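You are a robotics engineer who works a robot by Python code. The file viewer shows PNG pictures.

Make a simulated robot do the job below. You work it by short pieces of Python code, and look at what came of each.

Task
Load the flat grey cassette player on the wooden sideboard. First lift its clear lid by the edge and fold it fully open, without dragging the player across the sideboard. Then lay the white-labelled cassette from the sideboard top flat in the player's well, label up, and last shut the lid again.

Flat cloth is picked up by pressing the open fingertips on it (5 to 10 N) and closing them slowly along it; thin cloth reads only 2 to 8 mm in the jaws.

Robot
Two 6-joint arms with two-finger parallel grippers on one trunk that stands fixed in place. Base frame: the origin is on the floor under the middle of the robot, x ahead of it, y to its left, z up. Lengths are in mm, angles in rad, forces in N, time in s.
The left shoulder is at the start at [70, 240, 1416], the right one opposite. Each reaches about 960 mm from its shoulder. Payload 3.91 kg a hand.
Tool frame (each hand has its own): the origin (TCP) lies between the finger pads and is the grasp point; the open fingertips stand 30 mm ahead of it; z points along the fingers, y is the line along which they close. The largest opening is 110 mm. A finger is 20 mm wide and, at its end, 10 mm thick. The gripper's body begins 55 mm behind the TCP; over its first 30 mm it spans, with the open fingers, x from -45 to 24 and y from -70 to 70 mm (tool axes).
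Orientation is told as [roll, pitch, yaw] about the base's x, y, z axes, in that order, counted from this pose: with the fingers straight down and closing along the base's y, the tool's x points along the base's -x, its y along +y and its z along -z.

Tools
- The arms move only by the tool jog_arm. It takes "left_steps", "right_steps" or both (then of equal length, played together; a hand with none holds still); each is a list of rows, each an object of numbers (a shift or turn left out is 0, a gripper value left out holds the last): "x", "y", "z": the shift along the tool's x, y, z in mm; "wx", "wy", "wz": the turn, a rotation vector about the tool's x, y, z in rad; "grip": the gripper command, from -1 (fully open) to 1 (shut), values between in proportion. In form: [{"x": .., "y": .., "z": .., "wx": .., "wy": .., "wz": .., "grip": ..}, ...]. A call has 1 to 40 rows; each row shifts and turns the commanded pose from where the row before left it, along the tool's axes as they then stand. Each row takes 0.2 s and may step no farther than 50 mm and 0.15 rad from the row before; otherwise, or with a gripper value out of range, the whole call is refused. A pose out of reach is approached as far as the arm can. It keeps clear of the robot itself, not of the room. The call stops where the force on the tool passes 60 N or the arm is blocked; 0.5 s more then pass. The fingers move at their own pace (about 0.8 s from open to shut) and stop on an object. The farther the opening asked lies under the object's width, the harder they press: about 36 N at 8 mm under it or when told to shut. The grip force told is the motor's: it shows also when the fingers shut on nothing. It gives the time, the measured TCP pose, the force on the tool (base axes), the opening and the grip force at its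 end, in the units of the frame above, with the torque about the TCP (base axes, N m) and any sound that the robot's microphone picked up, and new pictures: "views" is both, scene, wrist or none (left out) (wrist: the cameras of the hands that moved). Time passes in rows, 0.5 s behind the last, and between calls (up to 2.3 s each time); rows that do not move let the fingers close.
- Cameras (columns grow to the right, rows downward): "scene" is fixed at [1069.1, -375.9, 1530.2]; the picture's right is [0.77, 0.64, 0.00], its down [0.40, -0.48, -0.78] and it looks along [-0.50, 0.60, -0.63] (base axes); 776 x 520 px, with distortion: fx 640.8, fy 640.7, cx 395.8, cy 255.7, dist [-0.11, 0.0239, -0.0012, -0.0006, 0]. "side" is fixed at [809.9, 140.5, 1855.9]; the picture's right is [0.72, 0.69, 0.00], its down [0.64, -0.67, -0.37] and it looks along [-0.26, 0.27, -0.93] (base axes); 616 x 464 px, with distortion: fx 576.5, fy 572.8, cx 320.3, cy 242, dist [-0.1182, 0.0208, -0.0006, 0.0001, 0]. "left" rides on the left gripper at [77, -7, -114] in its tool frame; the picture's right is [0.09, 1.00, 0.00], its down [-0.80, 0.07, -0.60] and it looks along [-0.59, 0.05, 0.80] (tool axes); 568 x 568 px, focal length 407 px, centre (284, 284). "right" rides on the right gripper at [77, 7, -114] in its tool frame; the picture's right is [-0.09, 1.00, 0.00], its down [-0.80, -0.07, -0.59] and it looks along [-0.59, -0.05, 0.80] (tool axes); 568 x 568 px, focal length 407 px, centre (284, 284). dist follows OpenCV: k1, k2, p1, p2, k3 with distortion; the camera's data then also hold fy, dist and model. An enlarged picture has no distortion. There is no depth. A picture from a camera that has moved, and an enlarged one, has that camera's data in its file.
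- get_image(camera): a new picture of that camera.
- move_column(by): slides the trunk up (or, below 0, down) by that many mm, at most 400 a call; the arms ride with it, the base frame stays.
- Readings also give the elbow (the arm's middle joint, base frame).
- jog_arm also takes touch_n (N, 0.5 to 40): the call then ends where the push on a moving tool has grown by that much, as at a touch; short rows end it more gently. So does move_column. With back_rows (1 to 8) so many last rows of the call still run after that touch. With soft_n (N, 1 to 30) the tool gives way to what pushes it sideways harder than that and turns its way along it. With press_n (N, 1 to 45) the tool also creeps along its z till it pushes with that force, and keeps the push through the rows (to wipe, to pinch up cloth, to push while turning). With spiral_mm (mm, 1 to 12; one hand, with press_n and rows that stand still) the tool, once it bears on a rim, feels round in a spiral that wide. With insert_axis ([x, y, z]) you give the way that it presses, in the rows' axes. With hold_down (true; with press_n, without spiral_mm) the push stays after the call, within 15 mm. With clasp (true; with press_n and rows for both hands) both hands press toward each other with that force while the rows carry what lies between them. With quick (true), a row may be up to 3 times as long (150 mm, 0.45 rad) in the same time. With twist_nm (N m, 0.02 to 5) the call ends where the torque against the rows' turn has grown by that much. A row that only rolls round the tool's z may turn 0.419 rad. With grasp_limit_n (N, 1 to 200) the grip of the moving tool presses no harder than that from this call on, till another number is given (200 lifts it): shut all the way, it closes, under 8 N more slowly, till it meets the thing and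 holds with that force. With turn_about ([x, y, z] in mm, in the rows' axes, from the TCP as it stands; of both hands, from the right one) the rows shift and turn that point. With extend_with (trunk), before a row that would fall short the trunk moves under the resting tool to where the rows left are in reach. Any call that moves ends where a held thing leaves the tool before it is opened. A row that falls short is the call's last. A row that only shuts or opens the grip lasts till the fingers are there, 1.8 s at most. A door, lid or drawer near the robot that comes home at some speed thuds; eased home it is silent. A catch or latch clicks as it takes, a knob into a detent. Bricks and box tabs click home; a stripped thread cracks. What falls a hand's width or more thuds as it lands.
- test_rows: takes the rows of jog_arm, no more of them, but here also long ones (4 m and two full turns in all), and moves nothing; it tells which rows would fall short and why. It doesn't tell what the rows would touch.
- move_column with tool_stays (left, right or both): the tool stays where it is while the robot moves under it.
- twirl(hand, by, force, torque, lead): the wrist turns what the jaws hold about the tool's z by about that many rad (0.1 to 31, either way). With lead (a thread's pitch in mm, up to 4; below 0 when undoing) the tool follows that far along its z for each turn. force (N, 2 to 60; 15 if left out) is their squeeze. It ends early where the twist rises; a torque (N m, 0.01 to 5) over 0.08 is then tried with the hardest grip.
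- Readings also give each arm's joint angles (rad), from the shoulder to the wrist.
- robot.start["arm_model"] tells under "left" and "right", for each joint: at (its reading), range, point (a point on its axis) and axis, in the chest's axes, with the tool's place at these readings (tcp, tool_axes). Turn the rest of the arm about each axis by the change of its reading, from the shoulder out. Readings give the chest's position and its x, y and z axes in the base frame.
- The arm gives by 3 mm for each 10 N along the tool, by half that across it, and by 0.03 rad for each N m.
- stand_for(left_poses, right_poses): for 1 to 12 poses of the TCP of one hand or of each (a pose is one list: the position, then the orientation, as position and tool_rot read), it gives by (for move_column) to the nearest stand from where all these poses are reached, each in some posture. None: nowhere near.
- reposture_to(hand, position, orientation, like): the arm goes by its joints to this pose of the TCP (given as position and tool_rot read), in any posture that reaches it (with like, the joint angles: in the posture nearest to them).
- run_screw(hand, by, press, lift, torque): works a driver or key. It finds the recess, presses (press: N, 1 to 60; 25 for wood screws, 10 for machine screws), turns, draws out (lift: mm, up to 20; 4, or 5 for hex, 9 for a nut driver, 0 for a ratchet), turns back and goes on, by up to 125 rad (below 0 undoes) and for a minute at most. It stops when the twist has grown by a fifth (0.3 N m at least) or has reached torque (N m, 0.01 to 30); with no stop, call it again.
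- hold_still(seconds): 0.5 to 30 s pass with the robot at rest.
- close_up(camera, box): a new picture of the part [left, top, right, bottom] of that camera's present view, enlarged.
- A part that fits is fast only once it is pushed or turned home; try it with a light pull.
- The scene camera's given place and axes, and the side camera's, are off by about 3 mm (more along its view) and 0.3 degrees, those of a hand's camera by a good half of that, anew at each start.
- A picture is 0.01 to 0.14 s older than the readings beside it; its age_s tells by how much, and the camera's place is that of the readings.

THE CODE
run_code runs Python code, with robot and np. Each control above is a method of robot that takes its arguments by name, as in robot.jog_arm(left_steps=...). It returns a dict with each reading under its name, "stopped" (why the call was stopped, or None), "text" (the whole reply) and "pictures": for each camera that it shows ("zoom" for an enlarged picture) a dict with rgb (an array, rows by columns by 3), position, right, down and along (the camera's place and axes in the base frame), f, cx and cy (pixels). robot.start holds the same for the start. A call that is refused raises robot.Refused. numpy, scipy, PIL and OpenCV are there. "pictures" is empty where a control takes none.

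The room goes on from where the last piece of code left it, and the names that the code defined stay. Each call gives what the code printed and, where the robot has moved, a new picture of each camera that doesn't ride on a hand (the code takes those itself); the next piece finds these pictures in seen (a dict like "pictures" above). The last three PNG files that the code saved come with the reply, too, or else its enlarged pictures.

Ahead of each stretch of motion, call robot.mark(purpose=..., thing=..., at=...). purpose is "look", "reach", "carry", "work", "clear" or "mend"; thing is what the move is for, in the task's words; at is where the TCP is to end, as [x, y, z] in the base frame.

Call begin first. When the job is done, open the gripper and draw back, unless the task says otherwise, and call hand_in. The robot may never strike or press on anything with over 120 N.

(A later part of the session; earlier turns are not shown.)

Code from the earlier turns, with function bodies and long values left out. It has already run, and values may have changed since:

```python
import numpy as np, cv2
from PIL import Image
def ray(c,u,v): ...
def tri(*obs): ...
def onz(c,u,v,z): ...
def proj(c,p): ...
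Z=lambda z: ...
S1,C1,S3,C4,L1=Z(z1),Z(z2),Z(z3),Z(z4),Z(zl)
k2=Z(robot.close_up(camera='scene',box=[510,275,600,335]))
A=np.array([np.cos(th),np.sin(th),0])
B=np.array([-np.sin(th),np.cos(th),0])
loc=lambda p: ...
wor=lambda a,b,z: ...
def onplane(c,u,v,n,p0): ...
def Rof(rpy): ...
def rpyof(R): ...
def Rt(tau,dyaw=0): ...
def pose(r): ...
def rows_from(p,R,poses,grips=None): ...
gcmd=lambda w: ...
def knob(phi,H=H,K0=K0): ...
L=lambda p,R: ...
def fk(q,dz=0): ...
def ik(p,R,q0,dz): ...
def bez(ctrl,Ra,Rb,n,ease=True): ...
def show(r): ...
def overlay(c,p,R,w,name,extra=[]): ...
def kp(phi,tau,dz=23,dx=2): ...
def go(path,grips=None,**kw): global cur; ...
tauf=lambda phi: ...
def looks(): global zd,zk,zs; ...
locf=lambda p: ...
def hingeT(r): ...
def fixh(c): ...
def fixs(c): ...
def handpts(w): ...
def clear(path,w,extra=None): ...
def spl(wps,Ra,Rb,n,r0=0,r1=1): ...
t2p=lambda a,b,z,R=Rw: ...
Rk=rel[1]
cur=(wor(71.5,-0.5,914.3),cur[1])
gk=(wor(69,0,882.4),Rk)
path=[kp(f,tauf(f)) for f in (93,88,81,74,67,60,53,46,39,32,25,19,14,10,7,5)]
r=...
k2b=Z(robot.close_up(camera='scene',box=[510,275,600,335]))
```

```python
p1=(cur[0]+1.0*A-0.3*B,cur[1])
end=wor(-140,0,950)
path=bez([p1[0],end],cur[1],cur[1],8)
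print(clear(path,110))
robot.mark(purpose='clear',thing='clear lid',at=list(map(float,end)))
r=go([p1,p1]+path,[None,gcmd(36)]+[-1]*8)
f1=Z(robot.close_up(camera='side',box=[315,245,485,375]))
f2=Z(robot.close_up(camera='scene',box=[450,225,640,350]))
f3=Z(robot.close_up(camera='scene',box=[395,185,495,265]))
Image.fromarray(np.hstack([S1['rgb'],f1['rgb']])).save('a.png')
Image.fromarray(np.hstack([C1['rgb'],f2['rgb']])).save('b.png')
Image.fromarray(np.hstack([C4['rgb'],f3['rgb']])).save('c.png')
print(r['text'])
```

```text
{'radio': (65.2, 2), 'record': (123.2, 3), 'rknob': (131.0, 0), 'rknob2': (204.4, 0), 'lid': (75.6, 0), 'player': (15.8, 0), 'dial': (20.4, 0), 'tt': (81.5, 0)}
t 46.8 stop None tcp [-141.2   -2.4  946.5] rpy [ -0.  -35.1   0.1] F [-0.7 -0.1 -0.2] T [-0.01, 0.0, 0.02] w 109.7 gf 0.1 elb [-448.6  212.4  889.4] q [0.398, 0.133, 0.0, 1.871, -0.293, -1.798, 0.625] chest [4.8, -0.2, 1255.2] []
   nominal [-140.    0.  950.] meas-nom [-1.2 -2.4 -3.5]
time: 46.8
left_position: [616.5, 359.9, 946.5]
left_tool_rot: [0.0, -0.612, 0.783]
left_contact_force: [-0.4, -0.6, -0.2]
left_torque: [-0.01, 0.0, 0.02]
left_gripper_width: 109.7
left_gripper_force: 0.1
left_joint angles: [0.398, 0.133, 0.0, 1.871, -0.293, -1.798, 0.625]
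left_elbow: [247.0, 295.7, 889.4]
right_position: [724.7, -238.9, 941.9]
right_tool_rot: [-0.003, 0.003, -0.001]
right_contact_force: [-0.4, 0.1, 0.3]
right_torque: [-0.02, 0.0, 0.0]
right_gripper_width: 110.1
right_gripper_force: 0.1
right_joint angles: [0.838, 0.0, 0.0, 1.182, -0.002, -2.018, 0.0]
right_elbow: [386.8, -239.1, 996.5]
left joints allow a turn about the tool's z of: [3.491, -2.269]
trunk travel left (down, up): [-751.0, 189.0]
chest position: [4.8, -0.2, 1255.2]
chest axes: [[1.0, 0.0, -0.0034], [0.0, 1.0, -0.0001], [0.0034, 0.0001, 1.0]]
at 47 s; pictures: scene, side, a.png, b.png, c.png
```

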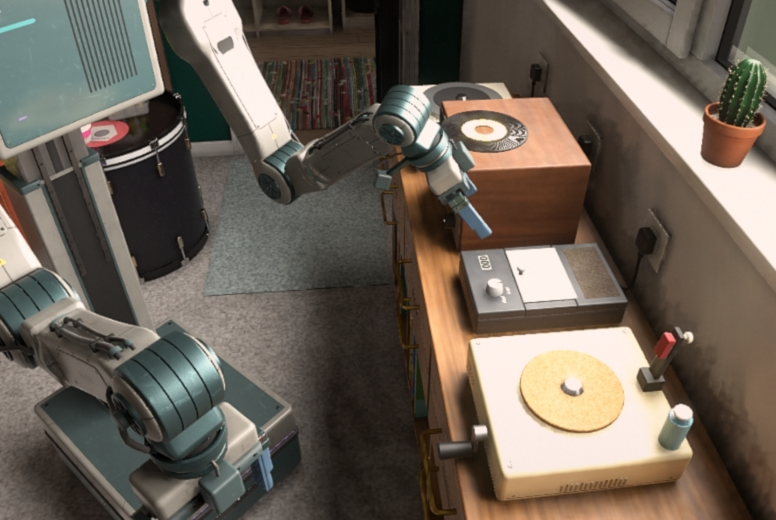

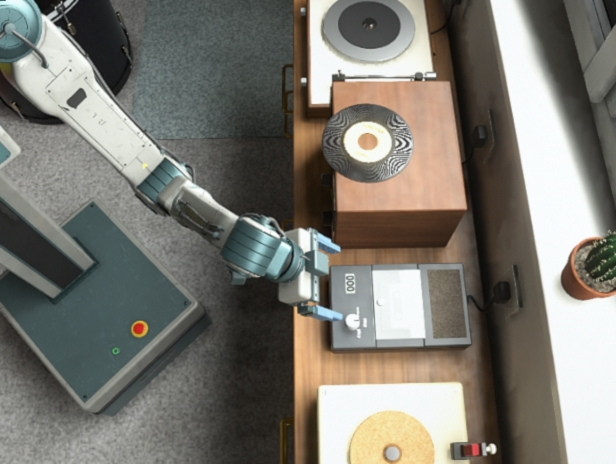

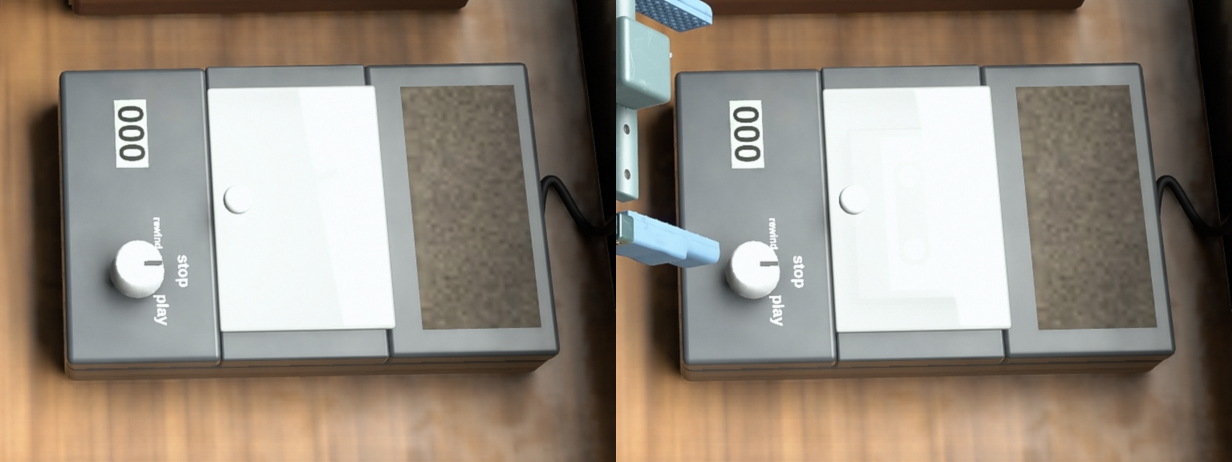

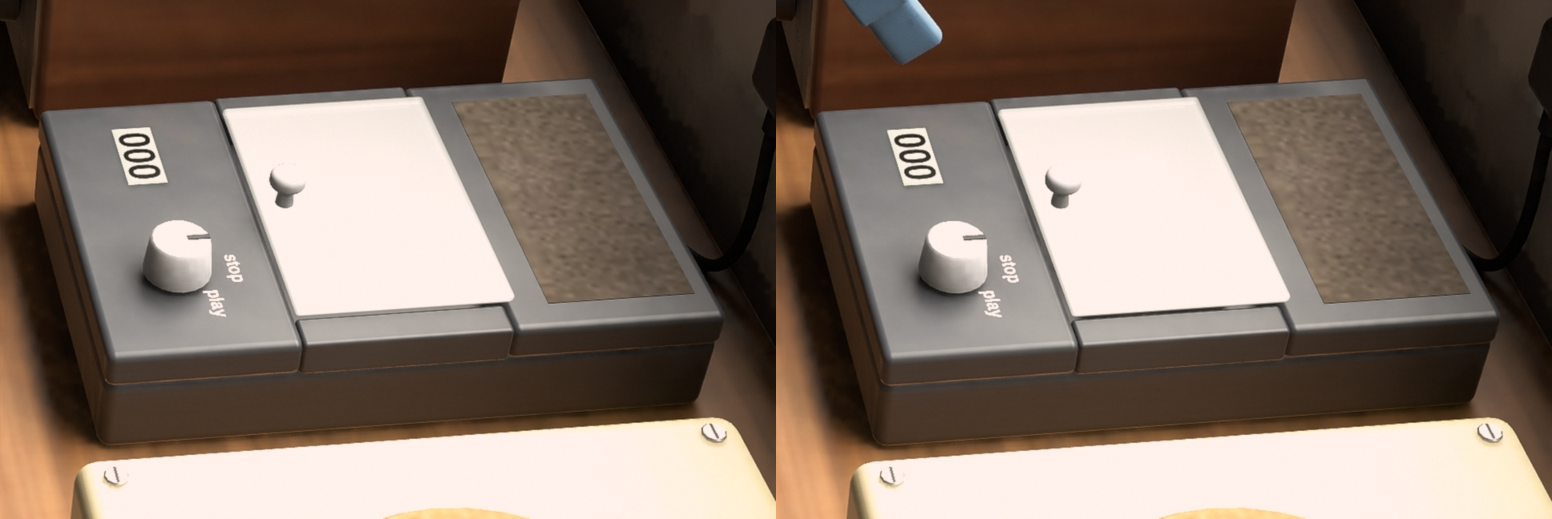

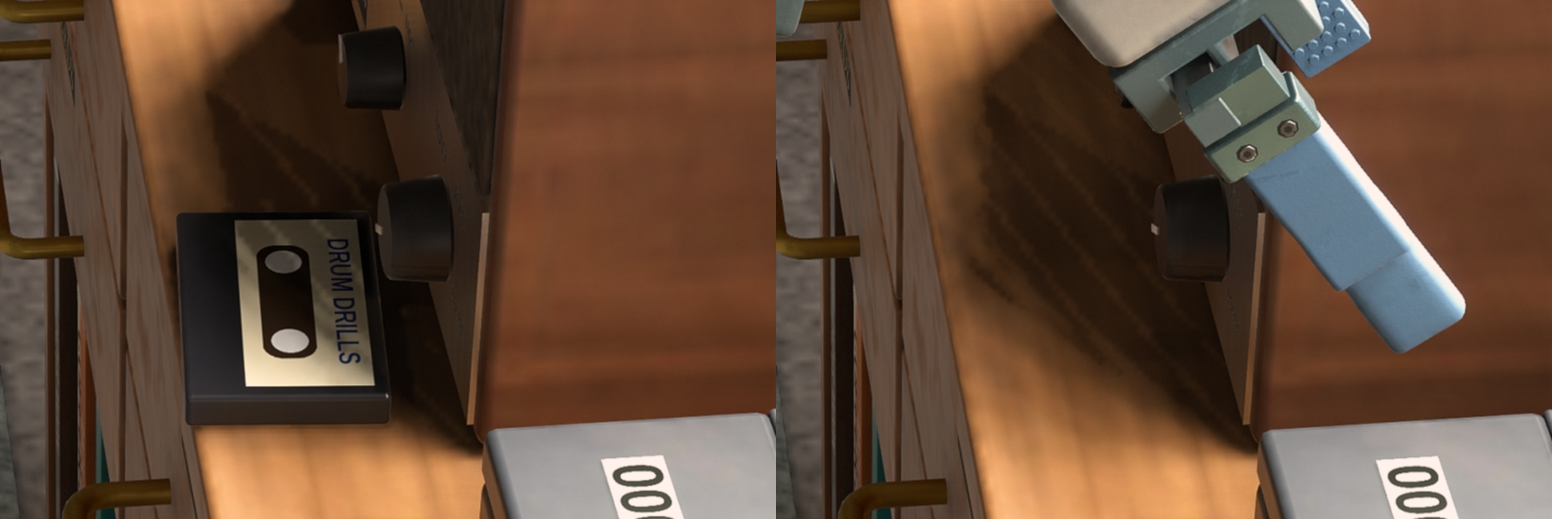

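Request:
hand_in()

```text
Handed in.
```

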